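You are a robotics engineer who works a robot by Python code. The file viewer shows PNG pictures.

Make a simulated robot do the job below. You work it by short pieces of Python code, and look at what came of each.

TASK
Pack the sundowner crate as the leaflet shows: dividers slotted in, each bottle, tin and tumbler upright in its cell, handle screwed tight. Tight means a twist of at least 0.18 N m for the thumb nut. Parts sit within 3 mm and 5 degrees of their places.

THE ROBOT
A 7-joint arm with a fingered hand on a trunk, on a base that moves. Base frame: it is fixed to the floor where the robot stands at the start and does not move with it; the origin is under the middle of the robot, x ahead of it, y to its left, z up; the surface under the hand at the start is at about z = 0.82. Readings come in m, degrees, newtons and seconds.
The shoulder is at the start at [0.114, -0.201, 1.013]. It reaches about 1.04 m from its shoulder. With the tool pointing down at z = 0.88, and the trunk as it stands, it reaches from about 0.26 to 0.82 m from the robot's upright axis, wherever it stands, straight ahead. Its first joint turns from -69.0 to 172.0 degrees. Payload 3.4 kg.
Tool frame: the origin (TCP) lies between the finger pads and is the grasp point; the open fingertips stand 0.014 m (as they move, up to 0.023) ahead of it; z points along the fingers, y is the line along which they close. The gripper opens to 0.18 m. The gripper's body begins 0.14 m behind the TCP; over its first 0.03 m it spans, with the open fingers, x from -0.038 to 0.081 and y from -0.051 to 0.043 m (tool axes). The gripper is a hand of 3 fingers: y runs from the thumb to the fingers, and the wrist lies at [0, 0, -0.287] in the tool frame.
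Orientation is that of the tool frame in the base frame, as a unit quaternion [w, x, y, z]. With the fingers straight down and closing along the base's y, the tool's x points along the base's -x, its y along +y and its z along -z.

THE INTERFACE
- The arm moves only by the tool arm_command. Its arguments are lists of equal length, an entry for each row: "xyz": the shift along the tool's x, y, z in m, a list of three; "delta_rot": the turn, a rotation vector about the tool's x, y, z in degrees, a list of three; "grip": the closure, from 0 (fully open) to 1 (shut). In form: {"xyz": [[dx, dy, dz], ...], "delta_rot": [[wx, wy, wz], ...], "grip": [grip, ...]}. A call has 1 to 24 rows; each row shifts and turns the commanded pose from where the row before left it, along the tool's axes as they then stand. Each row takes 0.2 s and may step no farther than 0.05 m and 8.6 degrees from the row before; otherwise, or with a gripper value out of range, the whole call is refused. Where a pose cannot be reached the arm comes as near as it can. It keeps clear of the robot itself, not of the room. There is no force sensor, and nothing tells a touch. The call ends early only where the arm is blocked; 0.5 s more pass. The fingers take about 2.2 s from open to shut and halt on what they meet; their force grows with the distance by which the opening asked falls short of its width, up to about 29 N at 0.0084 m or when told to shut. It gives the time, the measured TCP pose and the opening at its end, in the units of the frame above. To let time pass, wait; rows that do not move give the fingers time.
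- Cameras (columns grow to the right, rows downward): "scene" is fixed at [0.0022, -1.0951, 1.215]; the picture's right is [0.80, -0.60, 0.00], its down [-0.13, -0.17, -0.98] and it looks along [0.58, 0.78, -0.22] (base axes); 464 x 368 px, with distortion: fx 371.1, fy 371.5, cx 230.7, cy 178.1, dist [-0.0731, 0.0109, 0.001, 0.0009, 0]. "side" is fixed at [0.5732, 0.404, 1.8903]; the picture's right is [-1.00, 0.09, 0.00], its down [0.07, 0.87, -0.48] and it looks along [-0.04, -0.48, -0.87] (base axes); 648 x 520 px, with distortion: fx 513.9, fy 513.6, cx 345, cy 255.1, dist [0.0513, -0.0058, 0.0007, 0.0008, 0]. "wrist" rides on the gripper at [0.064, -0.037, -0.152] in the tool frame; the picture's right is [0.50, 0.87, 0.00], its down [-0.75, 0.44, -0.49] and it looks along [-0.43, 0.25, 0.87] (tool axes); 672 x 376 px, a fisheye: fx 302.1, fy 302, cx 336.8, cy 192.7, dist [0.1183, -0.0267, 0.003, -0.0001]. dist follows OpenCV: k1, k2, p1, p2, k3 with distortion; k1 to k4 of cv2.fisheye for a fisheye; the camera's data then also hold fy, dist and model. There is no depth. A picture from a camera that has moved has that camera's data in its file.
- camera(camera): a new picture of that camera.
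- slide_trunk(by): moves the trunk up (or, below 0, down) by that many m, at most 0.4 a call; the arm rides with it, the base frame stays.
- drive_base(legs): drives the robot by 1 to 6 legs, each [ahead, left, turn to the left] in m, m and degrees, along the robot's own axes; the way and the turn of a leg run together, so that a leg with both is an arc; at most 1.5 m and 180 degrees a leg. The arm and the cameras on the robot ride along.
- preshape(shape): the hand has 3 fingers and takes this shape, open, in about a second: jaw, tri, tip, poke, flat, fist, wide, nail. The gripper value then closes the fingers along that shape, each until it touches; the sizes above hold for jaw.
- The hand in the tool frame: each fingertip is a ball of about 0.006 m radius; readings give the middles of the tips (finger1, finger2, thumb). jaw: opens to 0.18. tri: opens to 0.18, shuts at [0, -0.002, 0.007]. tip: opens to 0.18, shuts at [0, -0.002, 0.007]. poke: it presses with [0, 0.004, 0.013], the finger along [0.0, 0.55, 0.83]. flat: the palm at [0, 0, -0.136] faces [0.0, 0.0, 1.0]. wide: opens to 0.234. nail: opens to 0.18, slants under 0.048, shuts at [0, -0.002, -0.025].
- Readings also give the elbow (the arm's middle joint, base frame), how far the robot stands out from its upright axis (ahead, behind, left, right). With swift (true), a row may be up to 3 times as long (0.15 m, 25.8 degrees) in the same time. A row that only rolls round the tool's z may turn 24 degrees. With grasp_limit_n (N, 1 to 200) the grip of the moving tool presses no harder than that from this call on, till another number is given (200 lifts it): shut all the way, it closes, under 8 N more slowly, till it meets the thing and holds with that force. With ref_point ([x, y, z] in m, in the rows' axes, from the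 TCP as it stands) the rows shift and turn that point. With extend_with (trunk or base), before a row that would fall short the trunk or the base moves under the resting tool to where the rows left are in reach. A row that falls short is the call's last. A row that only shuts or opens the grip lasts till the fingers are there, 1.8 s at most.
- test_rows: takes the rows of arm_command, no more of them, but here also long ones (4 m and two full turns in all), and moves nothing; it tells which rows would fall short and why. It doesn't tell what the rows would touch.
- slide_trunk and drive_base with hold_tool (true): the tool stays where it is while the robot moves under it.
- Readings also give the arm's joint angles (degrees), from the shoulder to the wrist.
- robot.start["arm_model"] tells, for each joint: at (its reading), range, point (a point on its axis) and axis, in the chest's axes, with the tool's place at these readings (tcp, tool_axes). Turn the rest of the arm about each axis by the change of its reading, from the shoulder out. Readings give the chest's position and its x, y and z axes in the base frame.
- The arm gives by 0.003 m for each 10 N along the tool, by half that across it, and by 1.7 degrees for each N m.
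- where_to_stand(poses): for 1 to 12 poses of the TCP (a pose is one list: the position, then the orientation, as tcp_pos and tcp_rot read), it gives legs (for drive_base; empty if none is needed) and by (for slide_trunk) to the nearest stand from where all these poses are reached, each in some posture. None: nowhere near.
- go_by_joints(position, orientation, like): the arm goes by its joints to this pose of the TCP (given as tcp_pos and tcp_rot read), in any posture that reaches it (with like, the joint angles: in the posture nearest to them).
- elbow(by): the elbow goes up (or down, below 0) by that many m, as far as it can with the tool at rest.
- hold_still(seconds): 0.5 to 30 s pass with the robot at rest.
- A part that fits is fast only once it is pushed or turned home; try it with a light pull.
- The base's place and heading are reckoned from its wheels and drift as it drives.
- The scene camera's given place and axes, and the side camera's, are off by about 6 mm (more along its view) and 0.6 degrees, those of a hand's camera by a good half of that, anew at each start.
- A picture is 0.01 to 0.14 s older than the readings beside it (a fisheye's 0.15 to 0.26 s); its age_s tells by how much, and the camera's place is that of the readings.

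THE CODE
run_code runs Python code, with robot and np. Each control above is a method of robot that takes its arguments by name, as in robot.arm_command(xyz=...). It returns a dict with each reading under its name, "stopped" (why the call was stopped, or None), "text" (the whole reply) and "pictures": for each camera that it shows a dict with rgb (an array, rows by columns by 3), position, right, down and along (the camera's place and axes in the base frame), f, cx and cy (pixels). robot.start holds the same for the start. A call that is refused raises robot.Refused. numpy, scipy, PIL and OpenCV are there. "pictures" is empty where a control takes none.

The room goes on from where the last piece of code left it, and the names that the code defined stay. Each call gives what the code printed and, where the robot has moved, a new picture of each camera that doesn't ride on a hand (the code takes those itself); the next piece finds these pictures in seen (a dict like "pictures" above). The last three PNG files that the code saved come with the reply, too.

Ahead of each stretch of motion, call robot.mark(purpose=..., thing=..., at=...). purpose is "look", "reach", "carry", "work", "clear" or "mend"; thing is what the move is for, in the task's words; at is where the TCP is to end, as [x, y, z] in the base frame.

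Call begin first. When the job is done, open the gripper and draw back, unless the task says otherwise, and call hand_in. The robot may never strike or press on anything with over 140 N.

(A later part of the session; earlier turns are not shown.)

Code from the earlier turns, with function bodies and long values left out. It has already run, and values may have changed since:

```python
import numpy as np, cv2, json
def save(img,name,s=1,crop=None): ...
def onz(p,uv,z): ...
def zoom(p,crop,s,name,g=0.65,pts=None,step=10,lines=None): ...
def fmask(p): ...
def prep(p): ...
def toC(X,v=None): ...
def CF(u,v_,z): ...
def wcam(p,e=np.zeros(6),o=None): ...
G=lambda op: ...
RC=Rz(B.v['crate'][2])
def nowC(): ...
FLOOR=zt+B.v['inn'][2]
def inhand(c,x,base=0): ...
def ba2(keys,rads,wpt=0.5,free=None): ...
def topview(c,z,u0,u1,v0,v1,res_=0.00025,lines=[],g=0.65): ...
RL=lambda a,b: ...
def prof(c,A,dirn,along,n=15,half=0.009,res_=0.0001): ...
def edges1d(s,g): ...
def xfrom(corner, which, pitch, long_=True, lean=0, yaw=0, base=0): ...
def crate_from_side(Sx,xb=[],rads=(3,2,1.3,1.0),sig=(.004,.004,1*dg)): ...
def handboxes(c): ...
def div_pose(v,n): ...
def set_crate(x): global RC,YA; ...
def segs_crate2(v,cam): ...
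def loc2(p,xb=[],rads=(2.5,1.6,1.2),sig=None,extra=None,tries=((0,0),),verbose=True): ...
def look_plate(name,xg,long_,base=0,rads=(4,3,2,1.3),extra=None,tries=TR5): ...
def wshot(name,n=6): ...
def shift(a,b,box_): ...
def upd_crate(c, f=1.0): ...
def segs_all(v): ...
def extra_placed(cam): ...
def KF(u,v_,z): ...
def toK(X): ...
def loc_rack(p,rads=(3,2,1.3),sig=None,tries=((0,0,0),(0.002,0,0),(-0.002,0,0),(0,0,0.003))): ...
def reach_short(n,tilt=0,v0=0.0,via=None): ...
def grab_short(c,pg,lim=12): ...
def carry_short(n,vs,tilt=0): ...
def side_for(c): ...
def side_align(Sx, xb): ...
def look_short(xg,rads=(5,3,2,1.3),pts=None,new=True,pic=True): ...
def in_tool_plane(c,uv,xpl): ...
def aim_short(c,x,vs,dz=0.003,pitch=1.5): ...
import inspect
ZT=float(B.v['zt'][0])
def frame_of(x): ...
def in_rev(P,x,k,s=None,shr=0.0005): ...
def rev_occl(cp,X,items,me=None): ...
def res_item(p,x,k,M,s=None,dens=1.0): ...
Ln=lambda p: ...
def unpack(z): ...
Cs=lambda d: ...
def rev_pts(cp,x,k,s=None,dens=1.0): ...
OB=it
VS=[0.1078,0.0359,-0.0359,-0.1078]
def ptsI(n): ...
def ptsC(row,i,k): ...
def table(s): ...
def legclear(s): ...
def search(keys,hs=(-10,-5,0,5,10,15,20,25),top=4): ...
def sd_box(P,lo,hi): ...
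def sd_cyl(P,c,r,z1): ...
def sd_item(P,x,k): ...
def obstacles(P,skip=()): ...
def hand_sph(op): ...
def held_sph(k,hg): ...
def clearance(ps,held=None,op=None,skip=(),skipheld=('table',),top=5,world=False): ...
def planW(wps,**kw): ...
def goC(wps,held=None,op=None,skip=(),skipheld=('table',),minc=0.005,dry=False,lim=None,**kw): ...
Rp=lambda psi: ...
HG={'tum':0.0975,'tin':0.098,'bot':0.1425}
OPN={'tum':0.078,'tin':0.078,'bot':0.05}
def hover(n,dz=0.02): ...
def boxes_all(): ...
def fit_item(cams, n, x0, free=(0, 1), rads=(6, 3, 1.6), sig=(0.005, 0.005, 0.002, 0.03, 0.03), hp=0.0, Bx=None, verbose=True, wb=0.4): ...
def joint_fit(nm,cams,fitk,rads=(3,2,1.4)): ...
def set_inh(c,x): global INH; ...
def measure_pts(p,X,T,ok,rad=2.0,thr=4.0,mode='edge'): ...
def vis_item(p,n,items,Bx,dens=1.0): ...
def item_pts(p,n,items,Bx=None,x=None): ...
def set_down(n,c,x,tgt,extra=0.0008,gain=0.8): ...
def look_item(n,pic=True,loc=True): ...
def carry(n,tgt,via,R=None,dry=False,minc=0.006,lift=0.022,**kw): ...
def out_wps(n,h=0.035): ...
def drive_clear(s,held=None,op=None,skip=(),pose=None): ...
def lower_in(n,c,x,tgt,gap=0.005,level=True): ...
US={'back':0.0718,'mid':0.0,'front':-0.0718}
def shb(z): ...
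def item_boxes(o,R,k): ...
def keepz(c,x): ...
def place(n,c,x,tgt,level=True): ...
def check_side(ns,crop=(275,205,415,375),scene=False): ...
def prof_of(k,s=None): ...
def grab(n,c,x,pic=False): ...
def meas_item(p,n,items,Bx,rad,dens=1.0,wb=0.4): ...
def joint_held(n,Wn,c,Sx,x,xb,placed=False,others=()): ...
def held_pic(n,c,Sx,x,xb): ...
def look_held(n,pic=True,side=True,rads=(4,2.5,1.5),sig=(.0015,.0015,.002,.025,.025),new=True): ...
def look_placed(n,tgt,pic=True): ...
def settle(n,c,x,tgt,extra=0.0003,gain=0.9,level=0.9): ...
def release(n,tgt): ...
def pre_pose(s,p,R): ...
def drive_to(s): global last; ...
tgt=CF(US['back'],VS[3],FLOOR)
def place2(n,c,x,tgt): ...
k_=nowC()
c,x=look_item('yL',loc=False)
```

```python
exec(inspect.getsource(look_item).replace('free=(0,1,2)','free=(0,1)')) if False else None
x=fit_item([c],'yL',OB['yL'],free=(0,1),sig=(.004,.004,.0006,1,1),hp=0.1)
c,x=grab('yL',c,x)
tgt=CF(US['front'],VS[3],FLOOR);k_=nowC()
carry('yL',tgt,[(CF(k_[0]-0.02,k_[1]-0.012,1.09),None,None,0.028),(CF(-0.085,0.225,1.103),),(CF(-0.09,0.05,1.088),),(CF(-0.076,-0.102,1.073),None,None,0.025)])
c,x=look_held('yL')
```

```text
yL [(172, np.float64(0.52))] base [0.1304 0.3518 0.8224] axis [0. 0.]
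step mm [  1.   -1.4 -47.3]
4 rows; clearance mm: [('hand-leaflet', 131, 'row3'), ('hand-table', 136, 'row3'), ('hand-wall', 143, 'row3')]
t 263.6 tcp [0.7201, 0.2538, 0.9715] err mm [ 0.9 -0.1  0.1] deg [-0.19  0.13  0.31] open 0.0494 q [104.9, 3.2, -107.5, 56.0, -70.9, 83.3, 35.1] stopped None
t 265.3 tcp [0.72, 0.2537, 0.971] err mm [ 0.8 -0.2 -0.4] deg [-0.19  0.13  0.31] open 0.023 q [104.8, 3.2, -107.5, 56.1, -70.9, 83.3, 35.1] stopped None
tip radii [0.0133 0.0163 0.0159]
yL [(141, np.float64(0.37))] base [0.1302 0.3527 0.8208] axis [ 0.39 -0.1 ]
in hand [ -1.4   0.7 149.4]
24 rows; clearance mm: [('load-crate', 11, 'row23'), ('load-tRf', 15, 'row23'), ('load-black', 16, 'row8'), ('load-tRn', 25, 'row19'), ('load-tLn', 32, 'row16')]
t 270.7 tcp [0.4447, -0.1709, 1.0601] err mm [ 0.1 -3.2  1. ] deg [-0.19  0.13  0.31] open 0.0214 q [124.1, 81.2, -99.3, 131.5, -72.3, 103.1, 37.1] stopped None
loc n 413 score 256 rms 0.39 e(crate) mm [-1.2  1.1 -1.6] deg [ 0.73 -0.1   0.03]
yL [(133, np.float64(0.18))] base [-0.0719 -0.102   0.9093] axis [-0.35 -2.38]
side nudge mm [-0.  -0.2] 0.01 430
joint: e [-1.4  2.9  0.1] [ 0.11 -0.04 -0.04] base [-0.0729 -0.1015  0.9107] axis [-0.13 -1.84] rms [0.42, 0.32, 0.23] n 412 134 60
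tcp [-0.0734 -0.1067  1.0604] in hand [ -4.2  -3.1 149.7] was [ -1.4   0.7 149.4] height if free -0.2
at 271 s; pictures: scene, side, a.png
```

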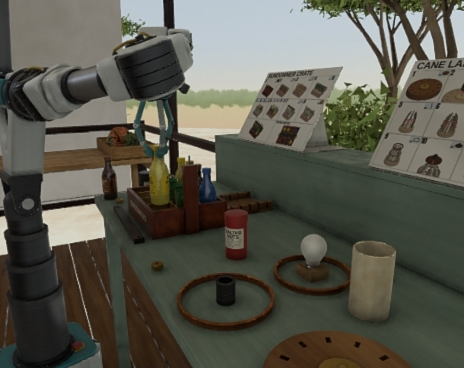

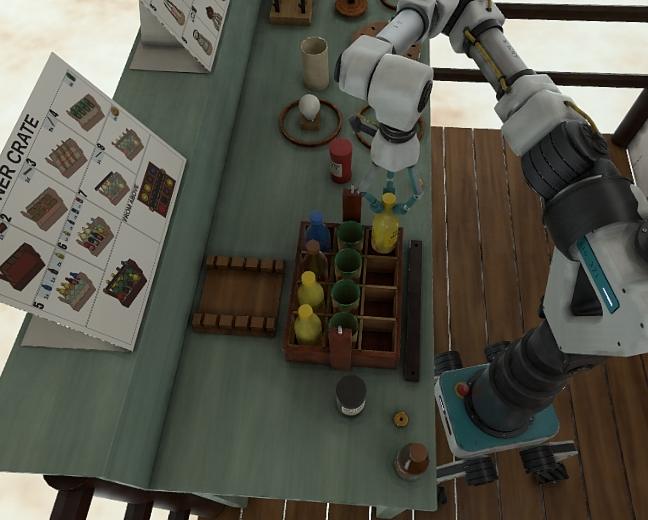

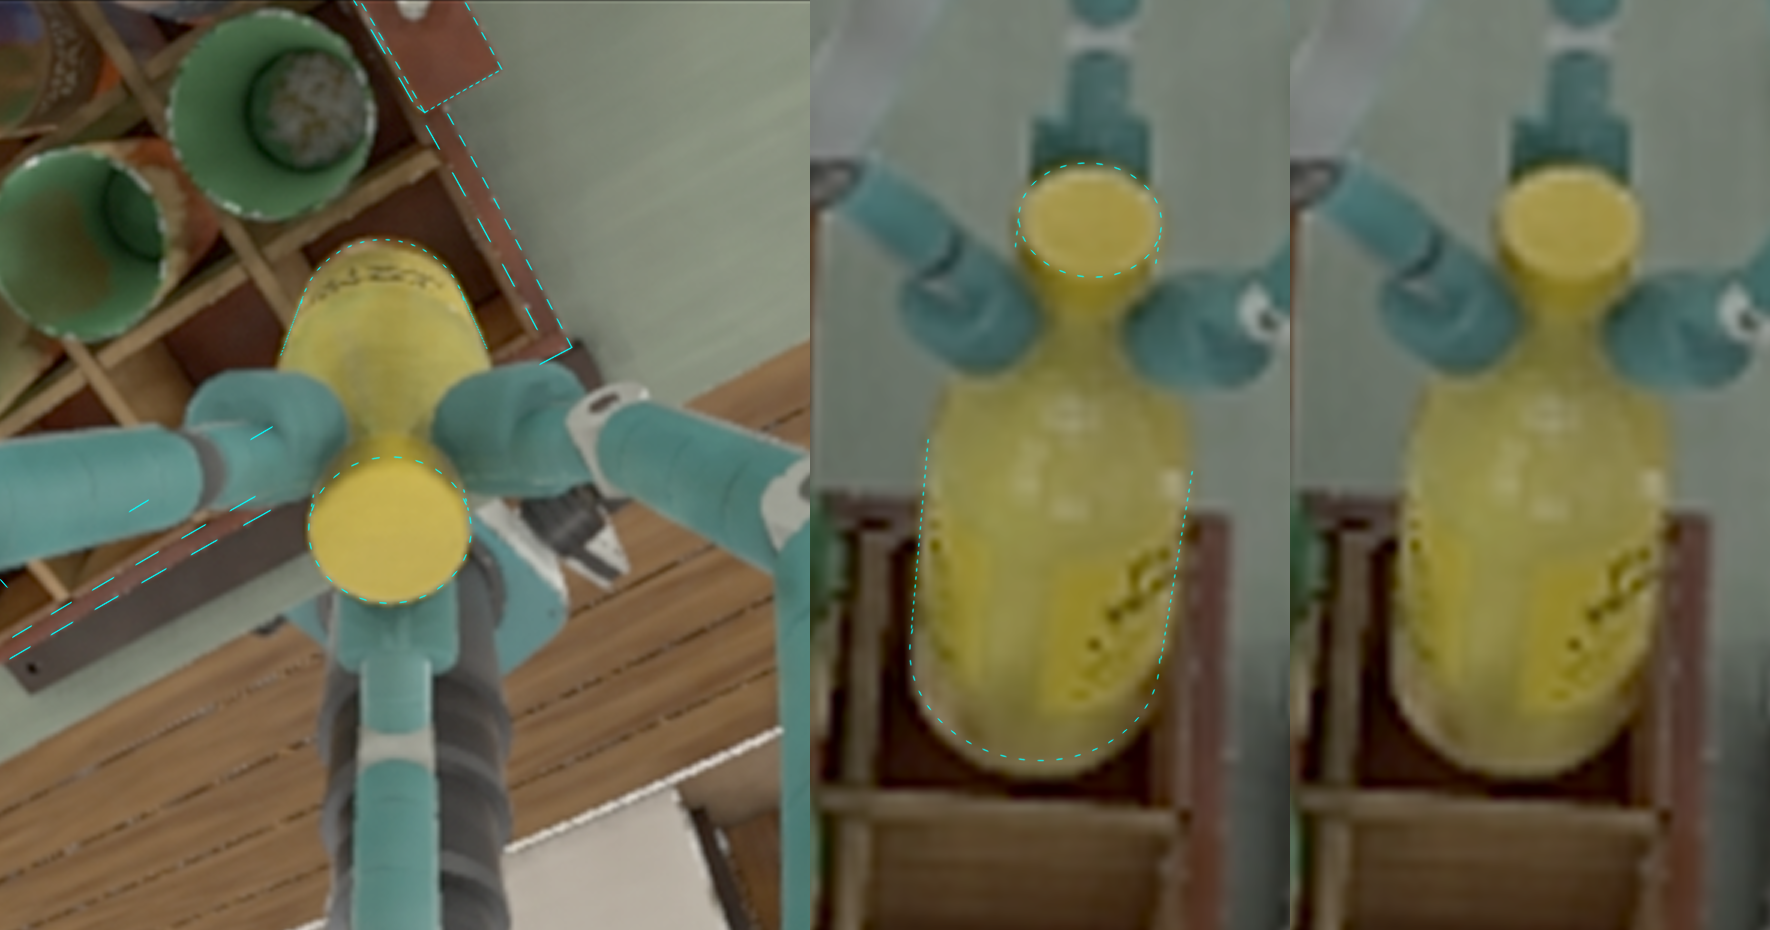

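```python
ETYP=np.array([-0.0015,0.002,0.0])
c,x=place2('yL',c,x,tgt)
```

```text
6 rows; clearance mm: [('hand-tRf', 43, 'row5'), ('hand-post', 43, 'row5'), ('hand-stud', 59, 'row4')]
t 272.4 tcp [0.4449, -0.1737, 0.9855] err mm [-0.6 -2.9  0.7] deg [ 0.05 -0.02  0.22] open 0.0214 q [115.6, 83.3, -103.2, 134.7, -82.3, 96.2, 36.6] stopped None
loc n 471 score 293 rms 0.44 e(crate) mm [-0.7  2.4 -1.3] deg [ 0.64 -0.07 -0.04]
yL [(139, np.float64(0.25))] base [-0.0723 -0.1059  0.8358] axis [ 0.26 -1.67]
side nudge mm [-0.  -0.1] 0.0 413
joint: e [-0.6  3.3  0.1] [ 0.09 -0.06 -0.02] base [-0.072  -0.1065  0.837 ] axis [ 0.18 -1.08] rms [0.41, 0.25, 0.11] n 484 139 49
tcp [-0.0718 -0.1097  0.9867] in hand [ -5.3  -3.2 149.5] was [ -4.2  -3.1 149.4] height if free -0.4
to go mm [ 0.2 -1.3 -6.1]
t 273.2 tcp [0.4445, -0.1709, 0.982] err mm [-1.  -1.5  3.5] deg [-0.1  -0.06  0.22] open 0.0215 q [113.0, 82.1, -103.0, 134.9, -84.2, 95.4, 37.8] stopped None
loc n 522 score 310 rms 0.46 e(crate) mm [-0.7  1.6 -0. ] deg [0.04 0.13 0.18]
yL [(128, np.float64(0.2))] base [-0.0698 -0.1078  0.8324] axis [-0.33 -0.02]
side nudge mm [-0.1 -0.1] 0.01 408
joint: e [-1.3  1.7 -0.1] [0.02 0.03 0.04] base [-0.071  -0.1075  0.8322] axis [-0.14 -0.07] rms [0.42, 0.32, 0.12] n 503 132 48
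tcp [-0.0716 -0.1081  0.9818] in hand [ -5.4  -3.6 149.5] was [ -5.3  -3.2 149.4] height if free -0.3
to go mm [-0.8 -0.3 -1.1]
at 273 s; pictures: scene, side, a.png
```

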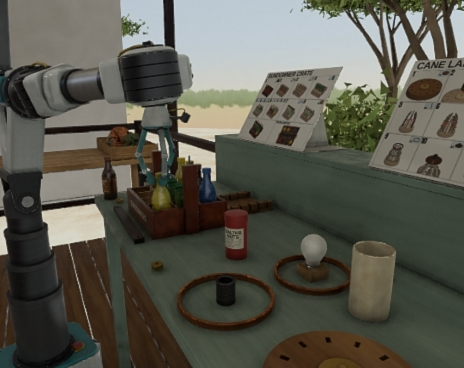

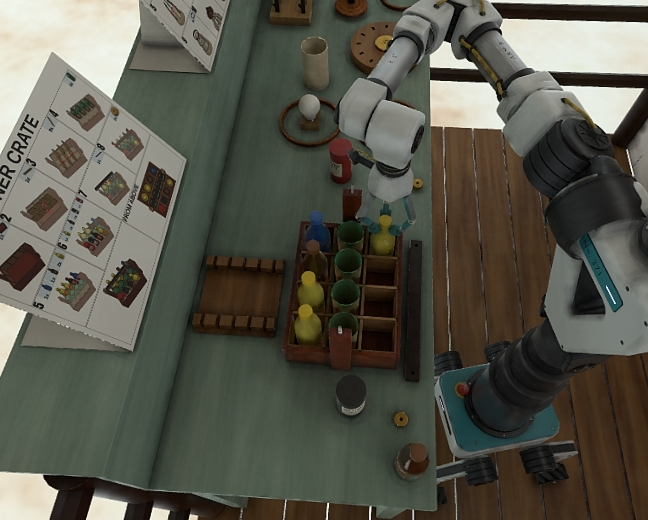

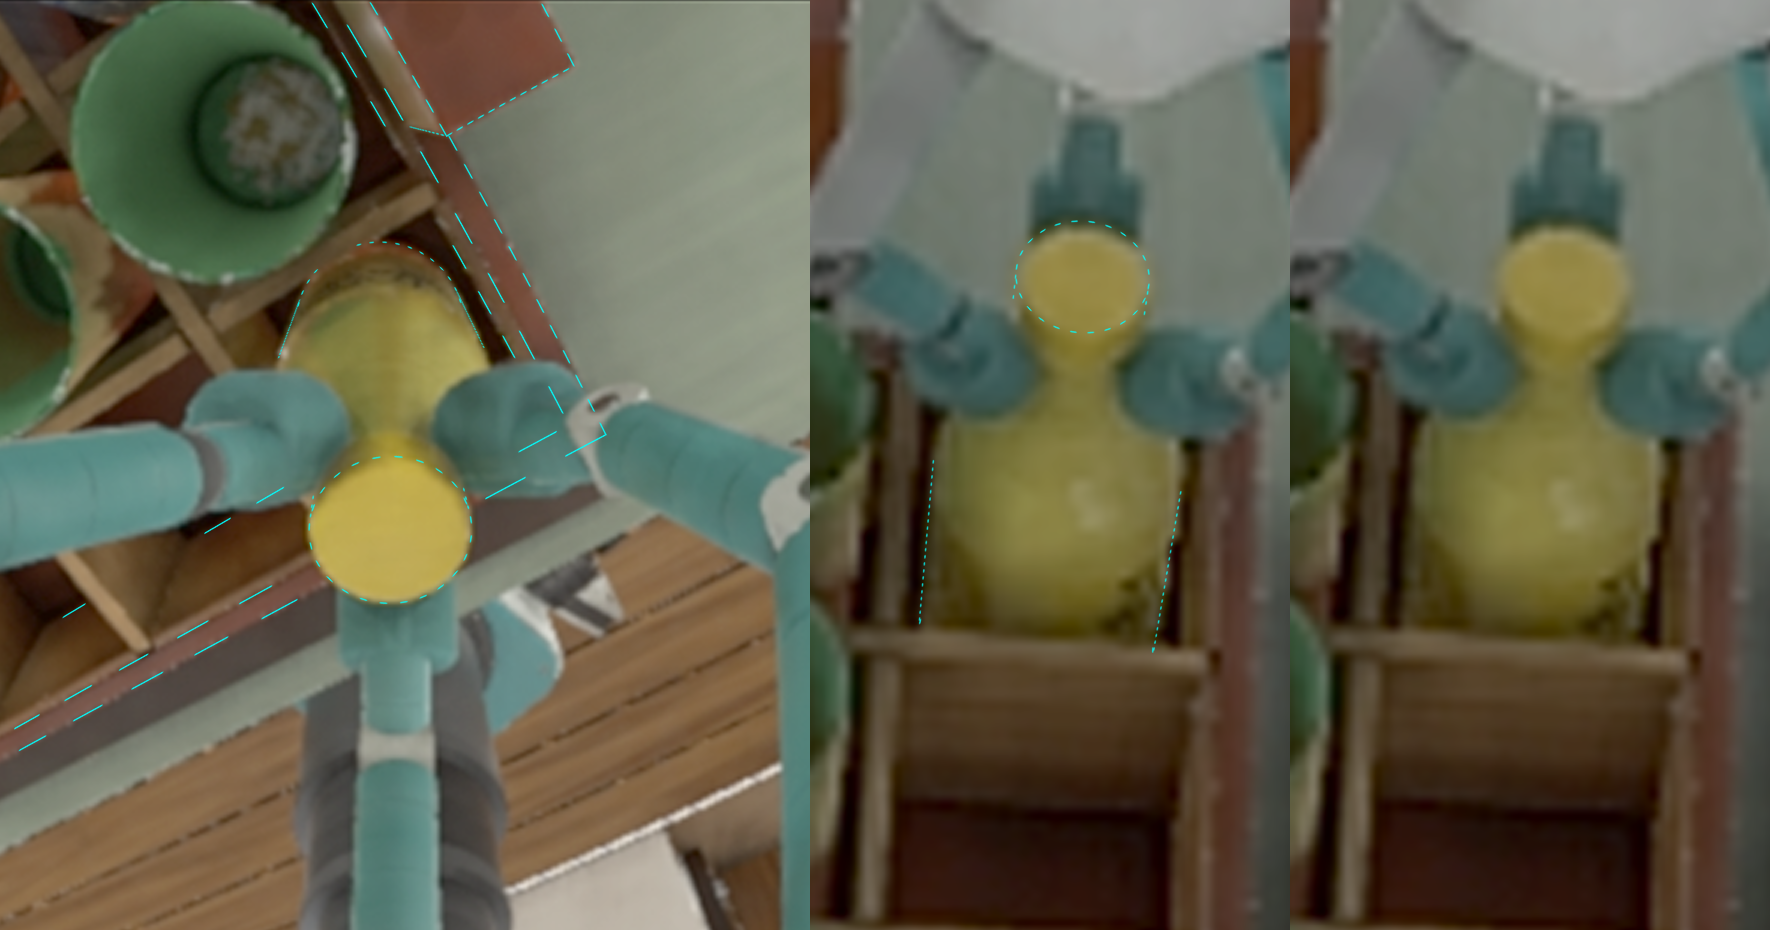

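```python
c,x=release('yL',tgt)
assert np.hypot(*(x[:2]-tgt[:2]))<0.0022
settle.__defaults__=(-0.0005,0.9,0.9)
def look_item(n,pic=True):
    c=prep(wcam(wshot('W14')));x=fit_item([c],n,OB[n],free=(0,1),rads=(7,4,2.5,1.5),sig=(.004,.004,.0006,1,1),hp=0.1)
    print('shift from earlier estimate mm',(RC.T@(x[:3]-OB[n][:3])*1e3).round(1),'tcp rel mm',(RC.T@(c['tcp']-x[:3])*1e3).round(1))
    if pic:zoom(c,(130,20,540,376),2.5,'b.png',step=0,lines=item_pts(c,n,OB,None,x))
    return c,x
robot.mark(purpose='reach',thing='bottle',at=[float(a) for a in np.r_[OB['brL'][:2],0.971]])
k_=nowC()
goC([(CF(k_[0],k_[1]-0.0005,k_[2]+0.042),None,None,0.014),(CF(-0.085,-0.07,1.04),None,None,0.03),(CF(-0.125,0.15,1.05),Rp(-150),G(0.05)),(hover('brL',0.045),),(hover('brL'),None,None,0.012)],vstart=0.006,minc=0.003)
c,x=look_item('brL')
```

```text
t 274.6 tcp [0.4452, -0.1704, 0.9809] err mm [-0.3 -1.   2.4] deg [-0.1  -0.06  0.22] open 0.0443 q [112.9, 82.2, -103.0, 135.0, -84.4, 95.3, 37.8] stopped None
loc n 519 score 304 rms 0.45 e(crate) mm [-1.   2.4 -1.2] deg [ 0.09 -0.11  0.05]
yL [(167, np.float64(0.32))] base [-0.0706 -0.1082  0.8311] axis [0. 0.]
side nudge mm [-0.  -0.1] -0.0 404
joint: e [-1.1  2.6 -0.7] [-0.02 -0.02 -0.  ] base [-0.0711 -0.108   0.8311] axis [0. 0.] rms [0.45, 0.31, 0.18] n 508 168 67
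off centre mm [ 0.7 -0.2  0. ] tcp rel [ -0.6  -0.9 148.7]
18 rows; clearance mm: [('hand-yL', 7, 'row1'), ('hand-brL', 25, 'row17'), ('hand-tRf', 35, 'row0'), ('hand-post', 43, 'row0'), ('hand-tRn', 52, 'row0')]
t 279.2 tcp [0.4433, 0.2821, 1.0206] err mm [-1.9 -1.2  1.9] deg [-0.22 -0.12  0.15] open 0.0485 q [114.1, 3.0, -97.5, 98.7, -70.1, 81.4, 77.9] stopped None
brL [(143, np.float64(0.65))] base [-0.1471  0.3362  0.8224] axis [0. 0.]
shift from earlier estimate mm [-3.2 -1.2  0. ] tcp rel mm [  2.1  -0.3 197.2]
at 279 s; pictures: scene, side, a.png, b.png
```

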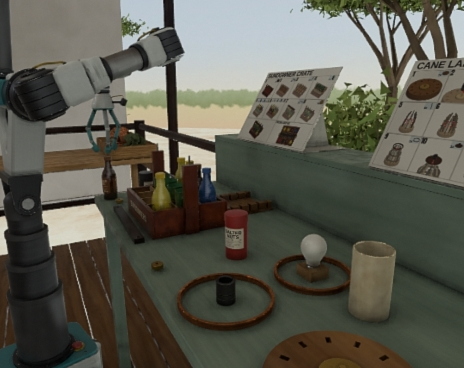

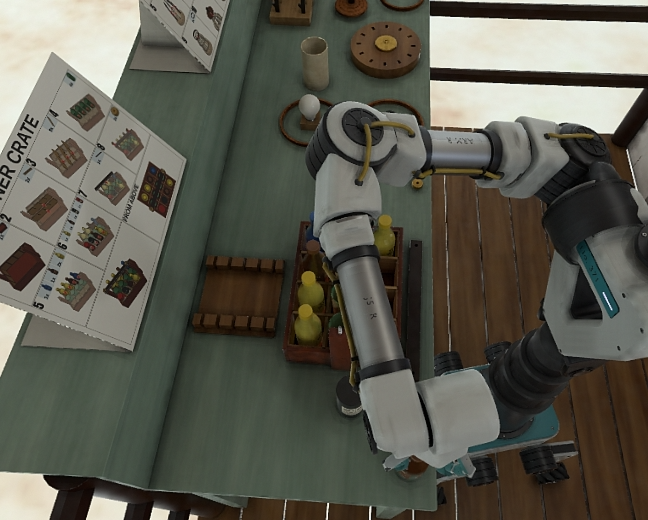

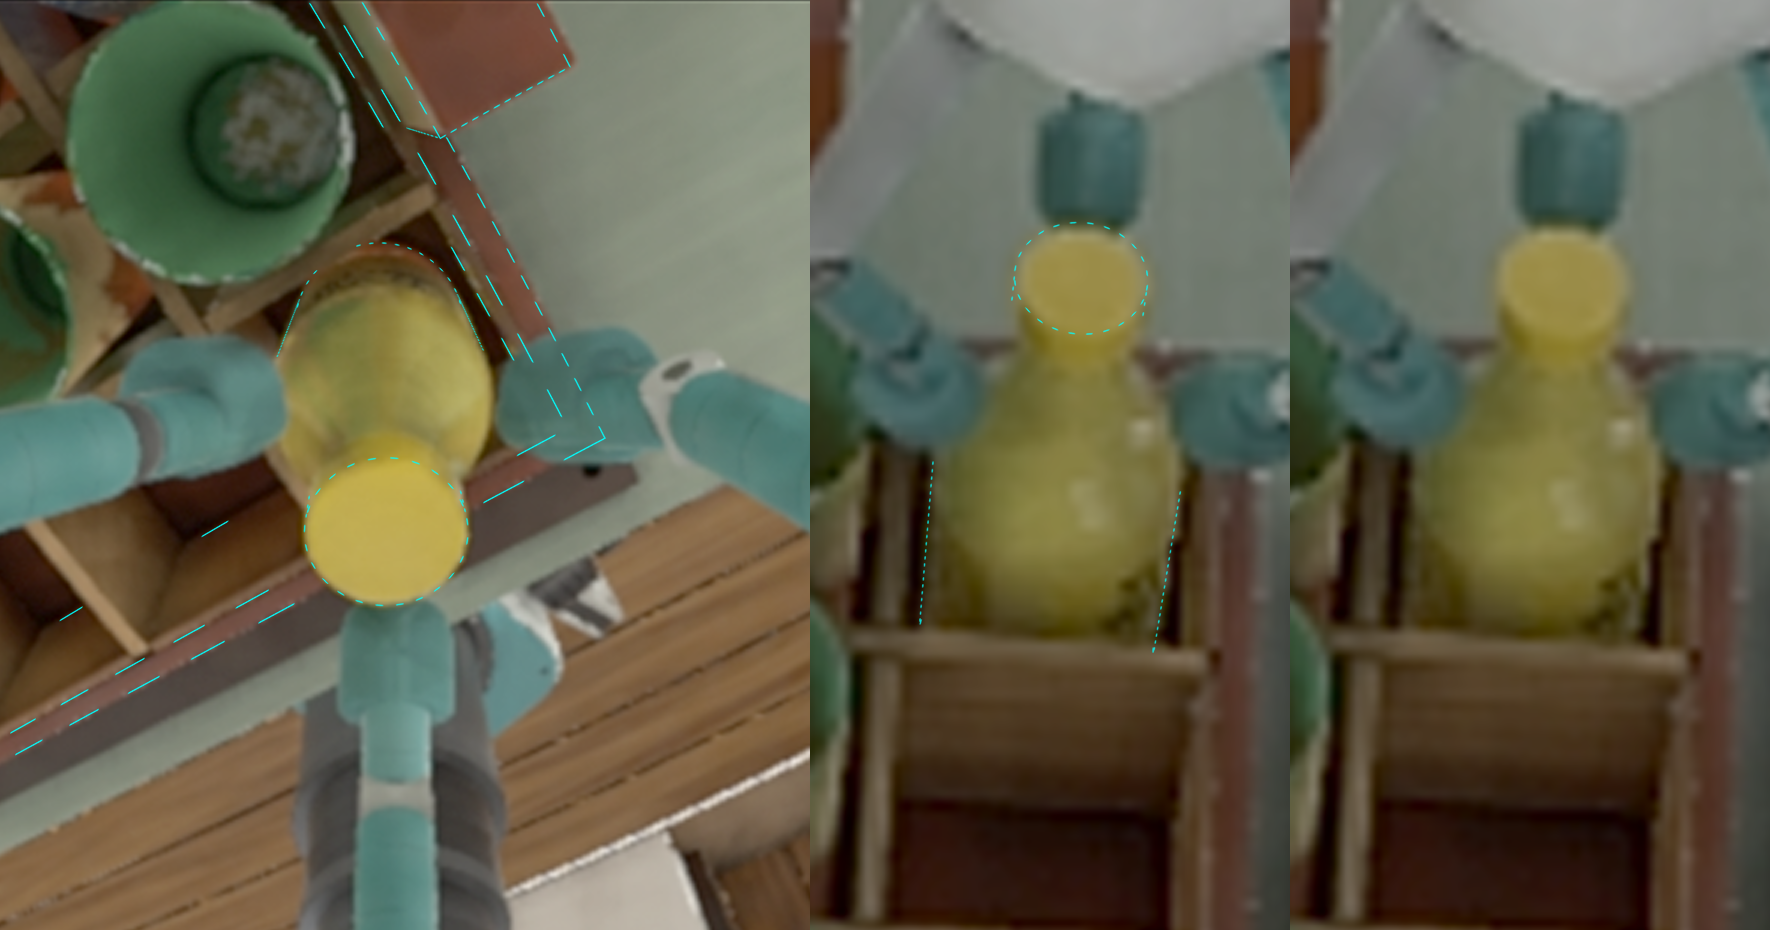

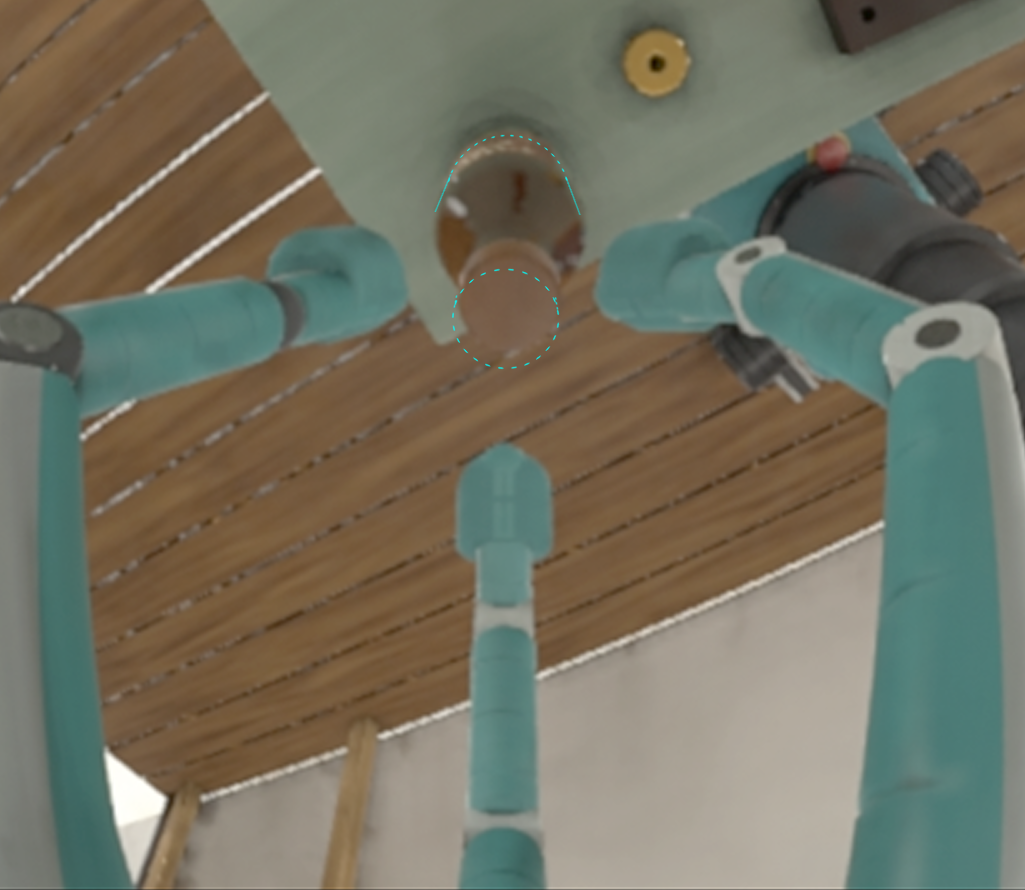

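```python
X=onz(c,(130+509/2.5,20+303/2.5),ZT+0.1633);print(toC(X));x0=np.r_[X[:2],ZT,0,0]
x=fit_item([c],'brL',x0,free=(0,1),rads=(2,1.5),sig=(.002,.002,.0006,1,1),hp=0.1);print('tcp rel mm',(RC.T@(c['tcp']-x[:3])*1e3).round(1))
a=zoom(c,(290,55,380,180),7,'b.png',step=0,lines=item_pts(c,'brL',OB,None,x));b=zoom(c,(290,55,380,180),7,'b.png',step=0);save(np.hstack([a,b]),'b.png')
```

```text
[-0.1439  0.333   0.9857]
brL [(132, np.float64(0.58))] base [-0.1448  0.3336  0.8224] axis [0. 0.]
tcp rel mm [ -0.2   2.3 197.2]
at 279 s; pictures: b.png
```

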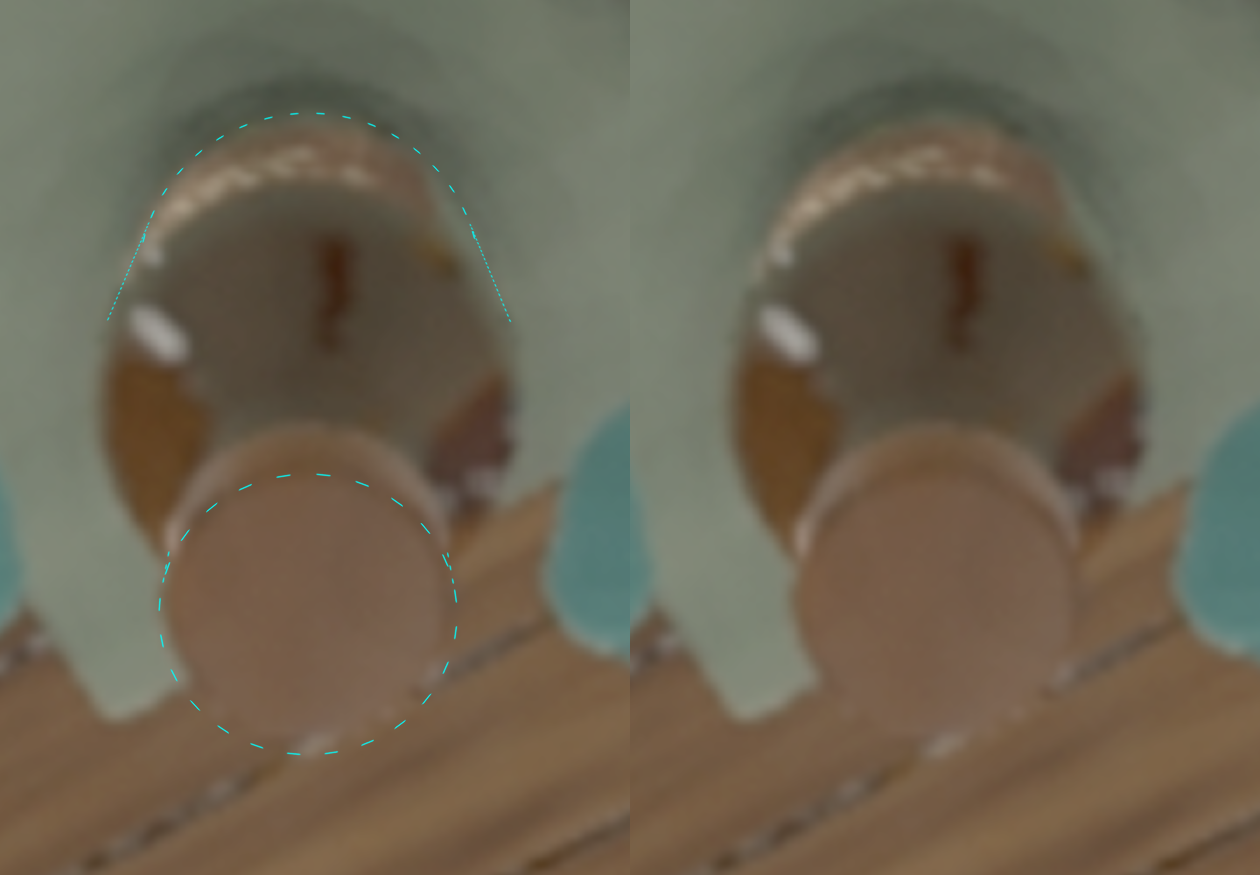

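```python
x[:3]+=RC@[0.0005,-0.0003,0]
c,x=grab('brL',c,x)
tgt=CF(US['front'],VS[2],FLOOR);k_=nowC()
carry('brL',tgt,[(CF(k_[0]+0.004,k_[1]-0.025,1.06),None,None,0.028),(CF(-0.115,0.2,1.078),),(CF(-0.09,0.06,1.078),),(CF(-0.076,-0.032,1.073),None,None,0.022)])
c,x=look_held('brL')
```

```text
step mm [  0.7  -2.6 -48.1]
4 rows; clearance mm: [('hand-black', 110, 'row3'), ('hand-table', 135, 'row3'), ('hand-post', 151, 'row3')]
t 280.5 tcp [0.4447, 0.2785, 0.9713] err mm [-0.8 -2.1  0.6] deg [-0.22 -0.12  0.15] open 0.0485 q [110.5, 2.7, -101.0, 100.3, -74.4, 77.7, 79.4] stopped None
t 282.2 tcp [0.4449, 0.2785, 0.9708] err mm [-0.6 -2.1  0.1] deg [-0.22 -0.12  0.15] open 0.0203 q [110.5, 2.7, -101.0, 100.3, -74.5, 77.7, 79.3] stopped None
tip radii [0.0147 0.0164 0.0166]
brL [(126, np.float64(0.26))] base [-0.1455  0.3345  0.8211] axis [ 0.33 -0.77]
in hand [ -4.4   0.3 149. ]
18 rows; clearance mm: [('load-crate', 11, 'row17'), ('load-tRn', 16, 'row17'), ('load-yL', 18, 'row17'), ('load-tLn', 29, 'row13'), ('load-tLf', 39, 'row10')]
t 286.3 tcp [0.455, -0.099, 1.0592] err mm [-1.2 -2.2  0.5] deg [-0.22 -0.12  0.15] open 0.0208 q [118.3, 67.7, -94.8, 130.8, -70.9, 98.2, 49.1] stopped None
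loc n 505 score 268 rms 0.49 e(crate) mm [-1.3  3.6 -0.2] deg [ 0.05 -0.07 -0.04]
brL [(135, np.float64(0.4))] base [-0.0721 -0.0331  0.9101] axis [-0.73 -0.55]
side nudge mm [-0.1 -0. ] -0.01 397
joint: e [-1.1  3.5 -0.1] [ 0.06 -0.02  0.01] base [-0.0715 -0.0332  0.9098] axis [-0.84 -0.52] rms [0.5, 0.22, 0.39] n 508 127 63
tcp [-0.0732 -0.035   1.0592] in hand [ -1.   -2.3 149.4] was [ -4.4   0.3 149. ] height if free -0.9
at 286 s; pictures: scene, side, a.png
```

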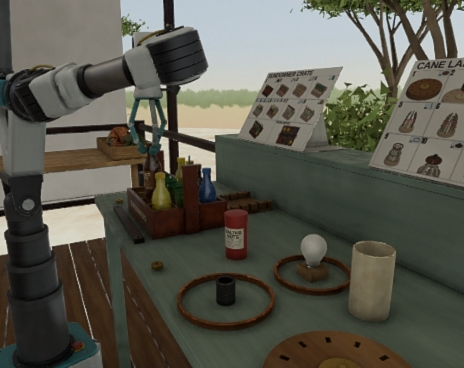

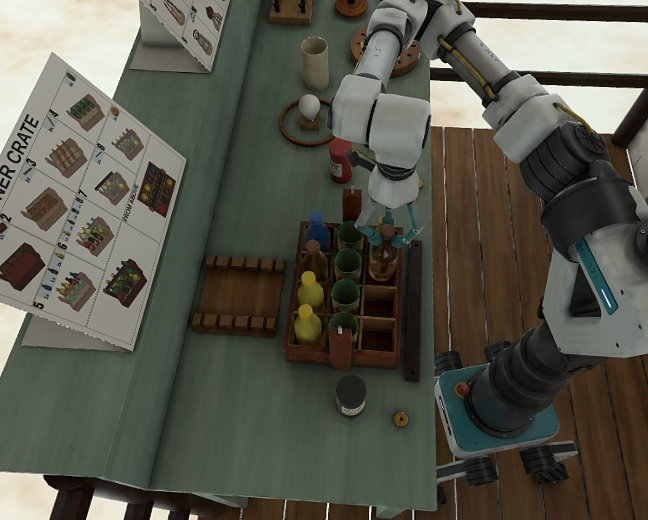

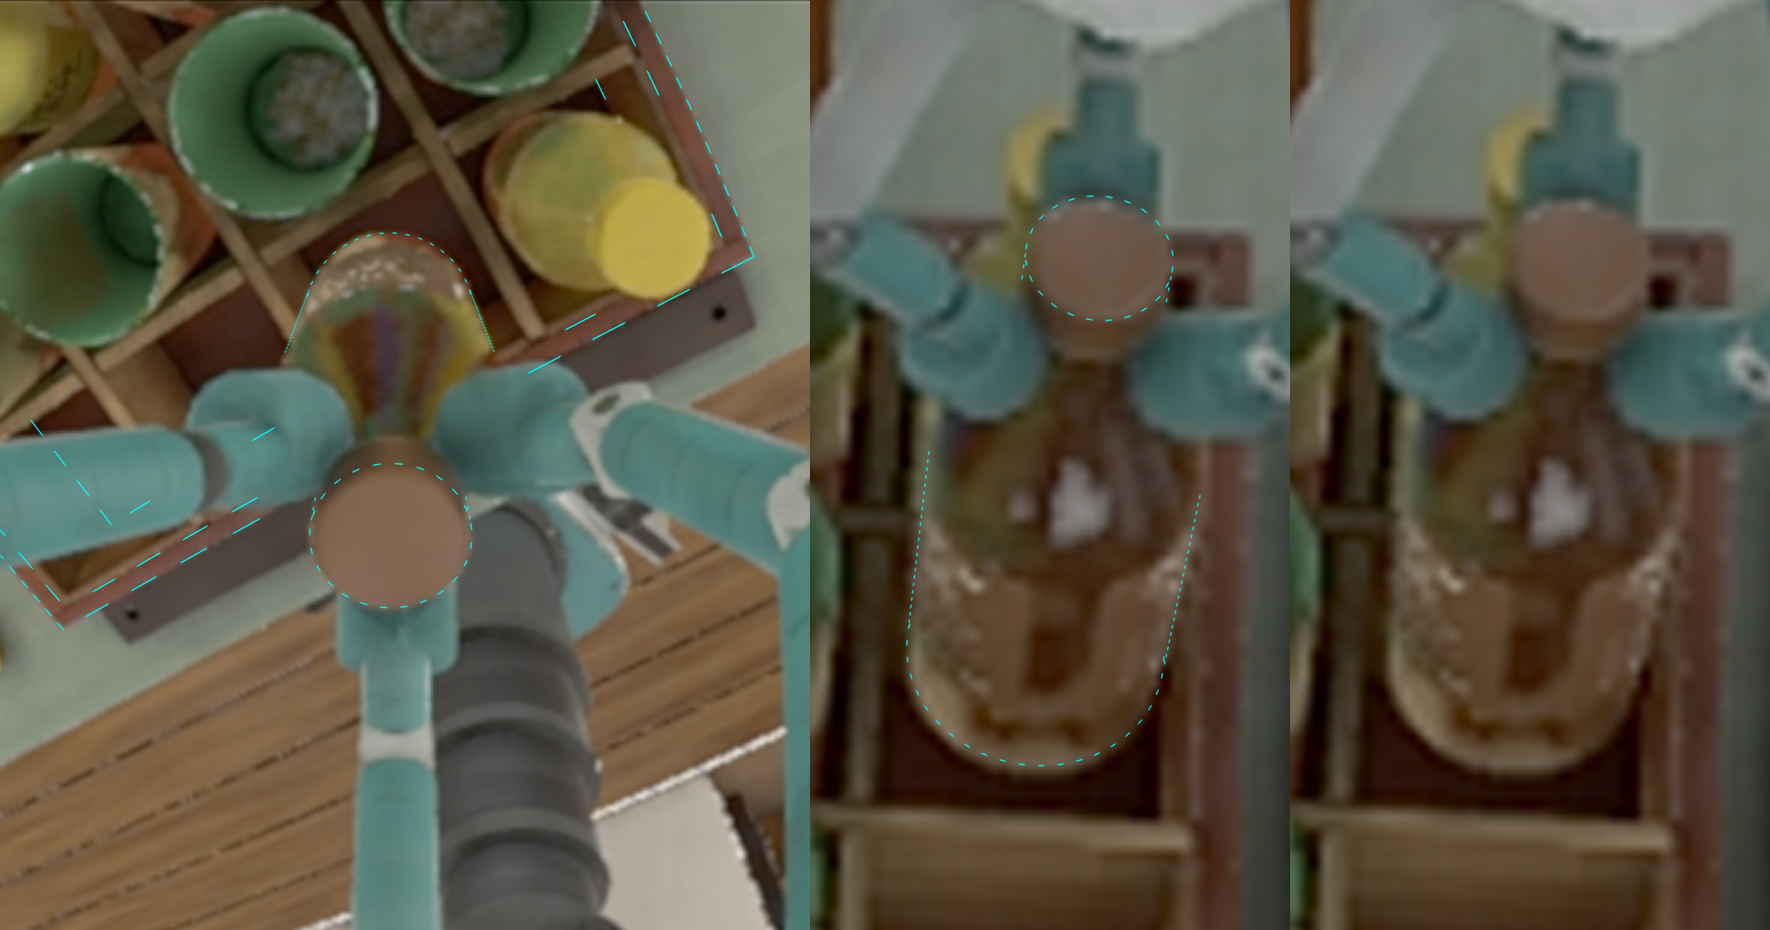

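```python
ETYP=np.array([-0.0012,0.0027,0.0])
c,x=place2('brL',c,x,tgt)
```

```text
6 rows; clearance mm: [('hand-yL', 18, 'row5'), ('hand-tRn', 44, 'row5'), ('hand-post', 65, 'row5')]
t 288.0 tcp [0.455, -0.1013, 0.9849] err mm [-0.4 -1.9 -0.2] deg [-0.22 -0.12  0.15] open 0.0208 q [110.0, 69.9, -98.3, 134.3, -81.0, 91.9, 49.3] stopped None
loc n 557 score 321 rms 0.49 e(crate) mm [-1.2  3.2  0.7] deg [0.11 0.17 0.14]
brL [(138, np.float64(0.23))] base [-0.0724 -0.0362  0.836 ] axis [-0.39 -0.59]
side nudge mm [-0.  -0.1] 0.02 352
joint: e [-1.4  3.4  0.7] [0.09 0.04 0.09] base [-0.0714 -0.0364  0.836 ] axis [-0.92 -0.42] rms [0.52, 0.31, 0.29] n 578 137 51
tcp [-0.0731 -0.038   0.985 ] in hand [ -0.6  -2.3 149.1] was [ -1.   -2.3 149. ] height if free 0.0
to go mm [-0.4  0.5 -5. ]
t 289.1 tcp [0.4569, -0.0999, 0.9807] err mm [-0.5 -1.6  0. ] deg [-0.13 -0.21  0.15] open 0.0212 q [107.2, 69.2, -98.3, 133.3, -82.4, 91.1, 48.9] stopped None
loc n 556 score 328 rms 0.47 e(crate) mm [-0.2  2.1 -0.5] deg [0.17 0.14 0.09]
brL [(135, np.float64(0.27))] base [-0.0723 -0.0348  0.8312] axis [ 0.16 -0.44]
side nudge mm [-0. -0.] 0.01 348
joint: e [-0.4  2.3 -0.2] [0.04 0.05 0.03] base [-0.0725 -0.0348  0.8312] axis [ 0.06 -0.31] rms [0.47, 0.27, 0.12] n 545 136 49
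tcp [-0.0718 -0.0362  0.9804] in hand [ -1.4  -2.1 149.2] was [ -0.6  -2.3 149. ] height if free -0.4
to go mm [ 0.7 -1.1 -0.1]
at 289 s; pictures: scene, side, a.png
```

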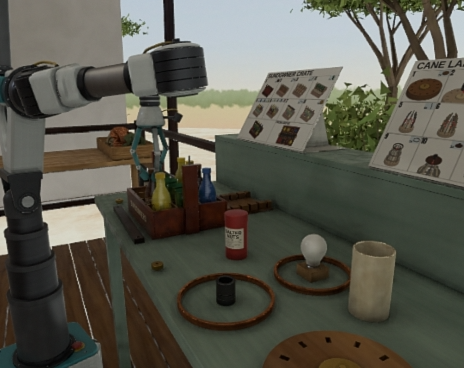

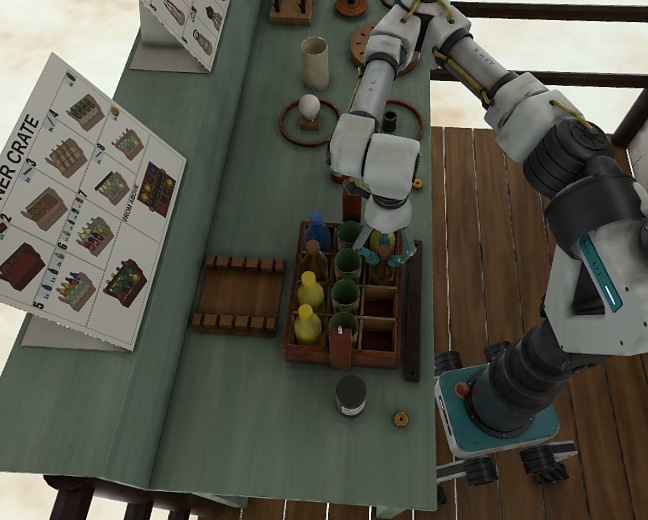

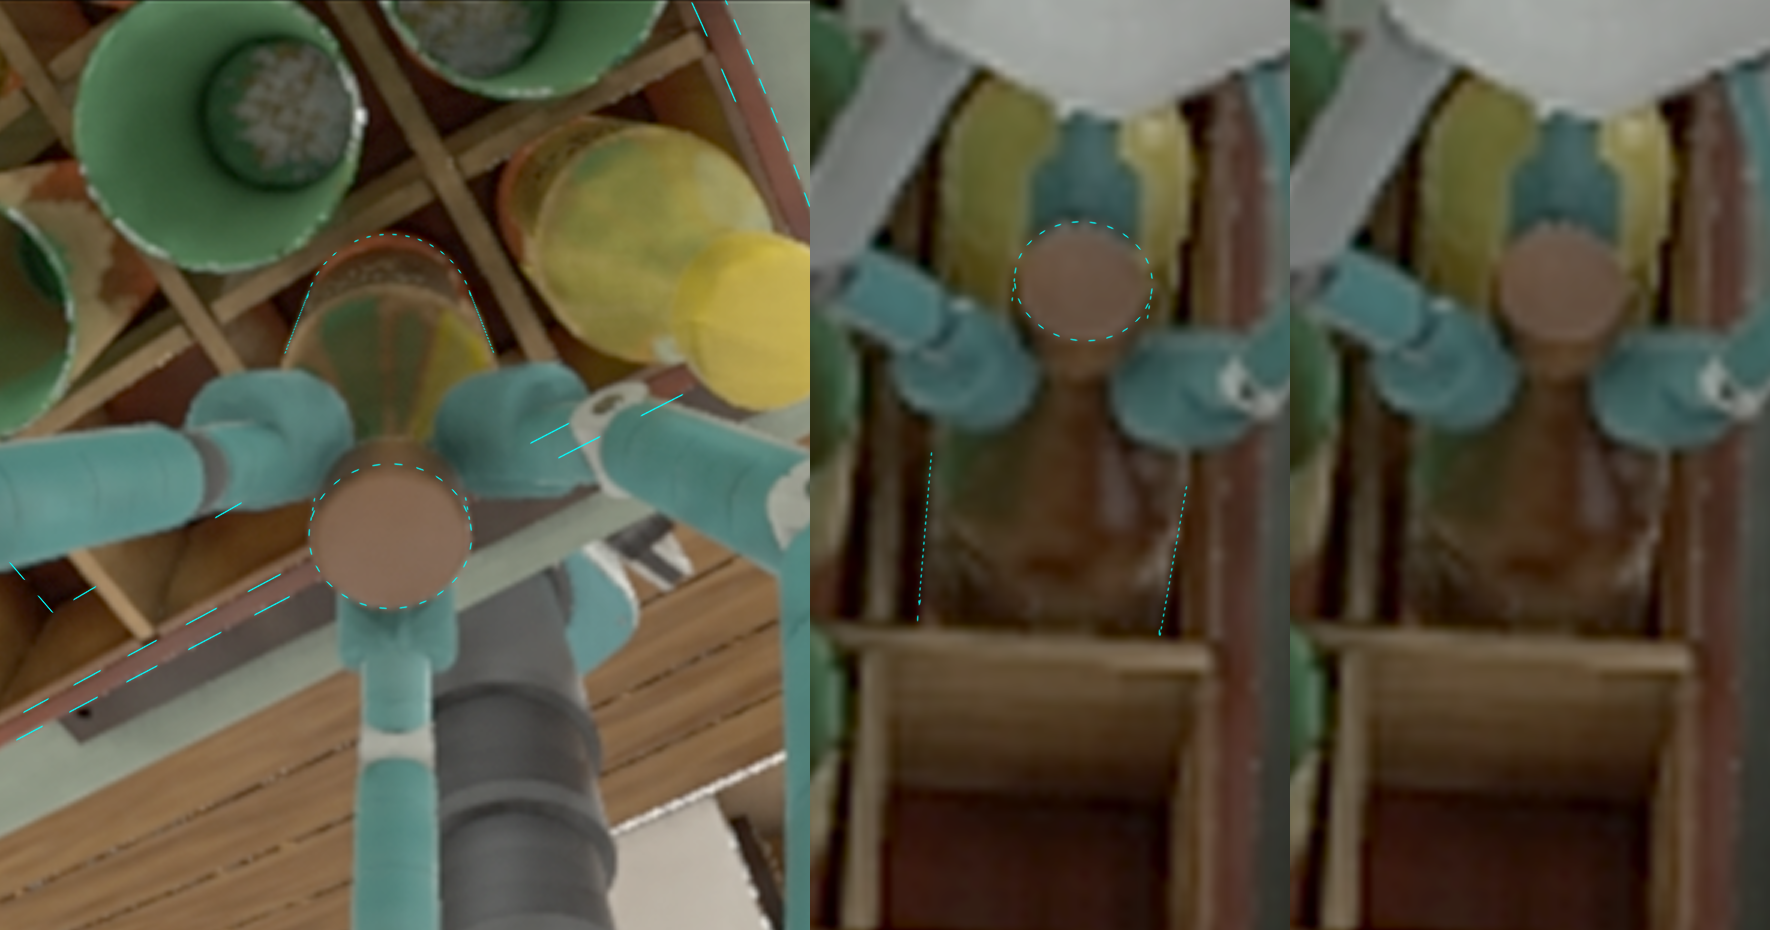

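```python
c,x=release('brL',tgt)
assert np.hypot(*(x[:2]-tgt[:2]))<0.0022
HG['tin']=0.091;OPN['tin']=0.076
robot.mark(purpose='reach',thing='tin',at=[float(a) for a in np.r_[OB['black'][:2],0.92]])
k_=nowC()
goC([(CF(k_[0],k_[1]-0.0005,k_[2]+0.04),None,None,0.014),(CF(-0.09,0.0,1.035),Rp(-143),G(0.05),0.03),(CF(-0.115,0.15,1.025),Rp(-110),G(0.07)),(CF(-0.06,0.245,1.005),Rp(-92),G(0.076),0.03),(hover('black',0.035)+RC[:,1]*0.002,Rp(-90),None,0.02),(hover('black')-RC[:,1]*0.001,None,None,0.01)],vstart=0.006,minc=0.003)
c,x=look_item('black')
```

```text
t 290.5 tcp [0.4564, -0.0998, 0.9805] err mm [-1.  -1.5 -0.2] deg [-0.13 -0.21  0.22] open 0.0443 q [107.1, 69.3, -98.3, 133.4, -82.4, 91.1, 48.9] stopped None
loc n 571 score 332 rms 0.47 e(crate) mm [ 0.5  3.  -0.8] deg [0.06 0.12 0.08]
brL [(160, np.float64(0.36))] base [-0.0712 -0.0351  0.8311] axis [0. 0.]
side nudge mm [-0. -0.] 0.02 345
joint: e [ 0.1  3.3 -0.6] [-0.04  0.02 -0.02] base [-0.0718 -0.0348  0.8311] axis [0. 0.] rms [0.48, 0.32, 0.35] n 566 157 67
off centre mm [-0.   1.1  0. ] tcp rel [  0.2  -0.9 148.7]
17 rows; clearance mm: [('hand-brL', 6, 'row1'), ('hand-yL', 11, 'row0'), ('hand-post', 21, 'row11'), ('hand-black', 24, 'row16'), ('hand-stud', 24, 'row11')]
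t 294.4 tcp [0.5444, 0.1551, 0.9648] err mm [-1.5 -2.6 -0.1] deg [-0.11  0.01  0.22] open 0.0757 q [101.2, 24.3, -94.4, 103.5, -83.1, 87.5, 3.9] stopped None
black [(208, np.float64(0.82))] base [-0.0232  0.2285  0.8224] axis [0. 0.]
shift from earlier estimate mm [ 1.1 -2.1  0. ] tcp rel mm [ -1.8  -0.8 142.3]
at 294 s; pictures: scene, side, a.png, b.png
```

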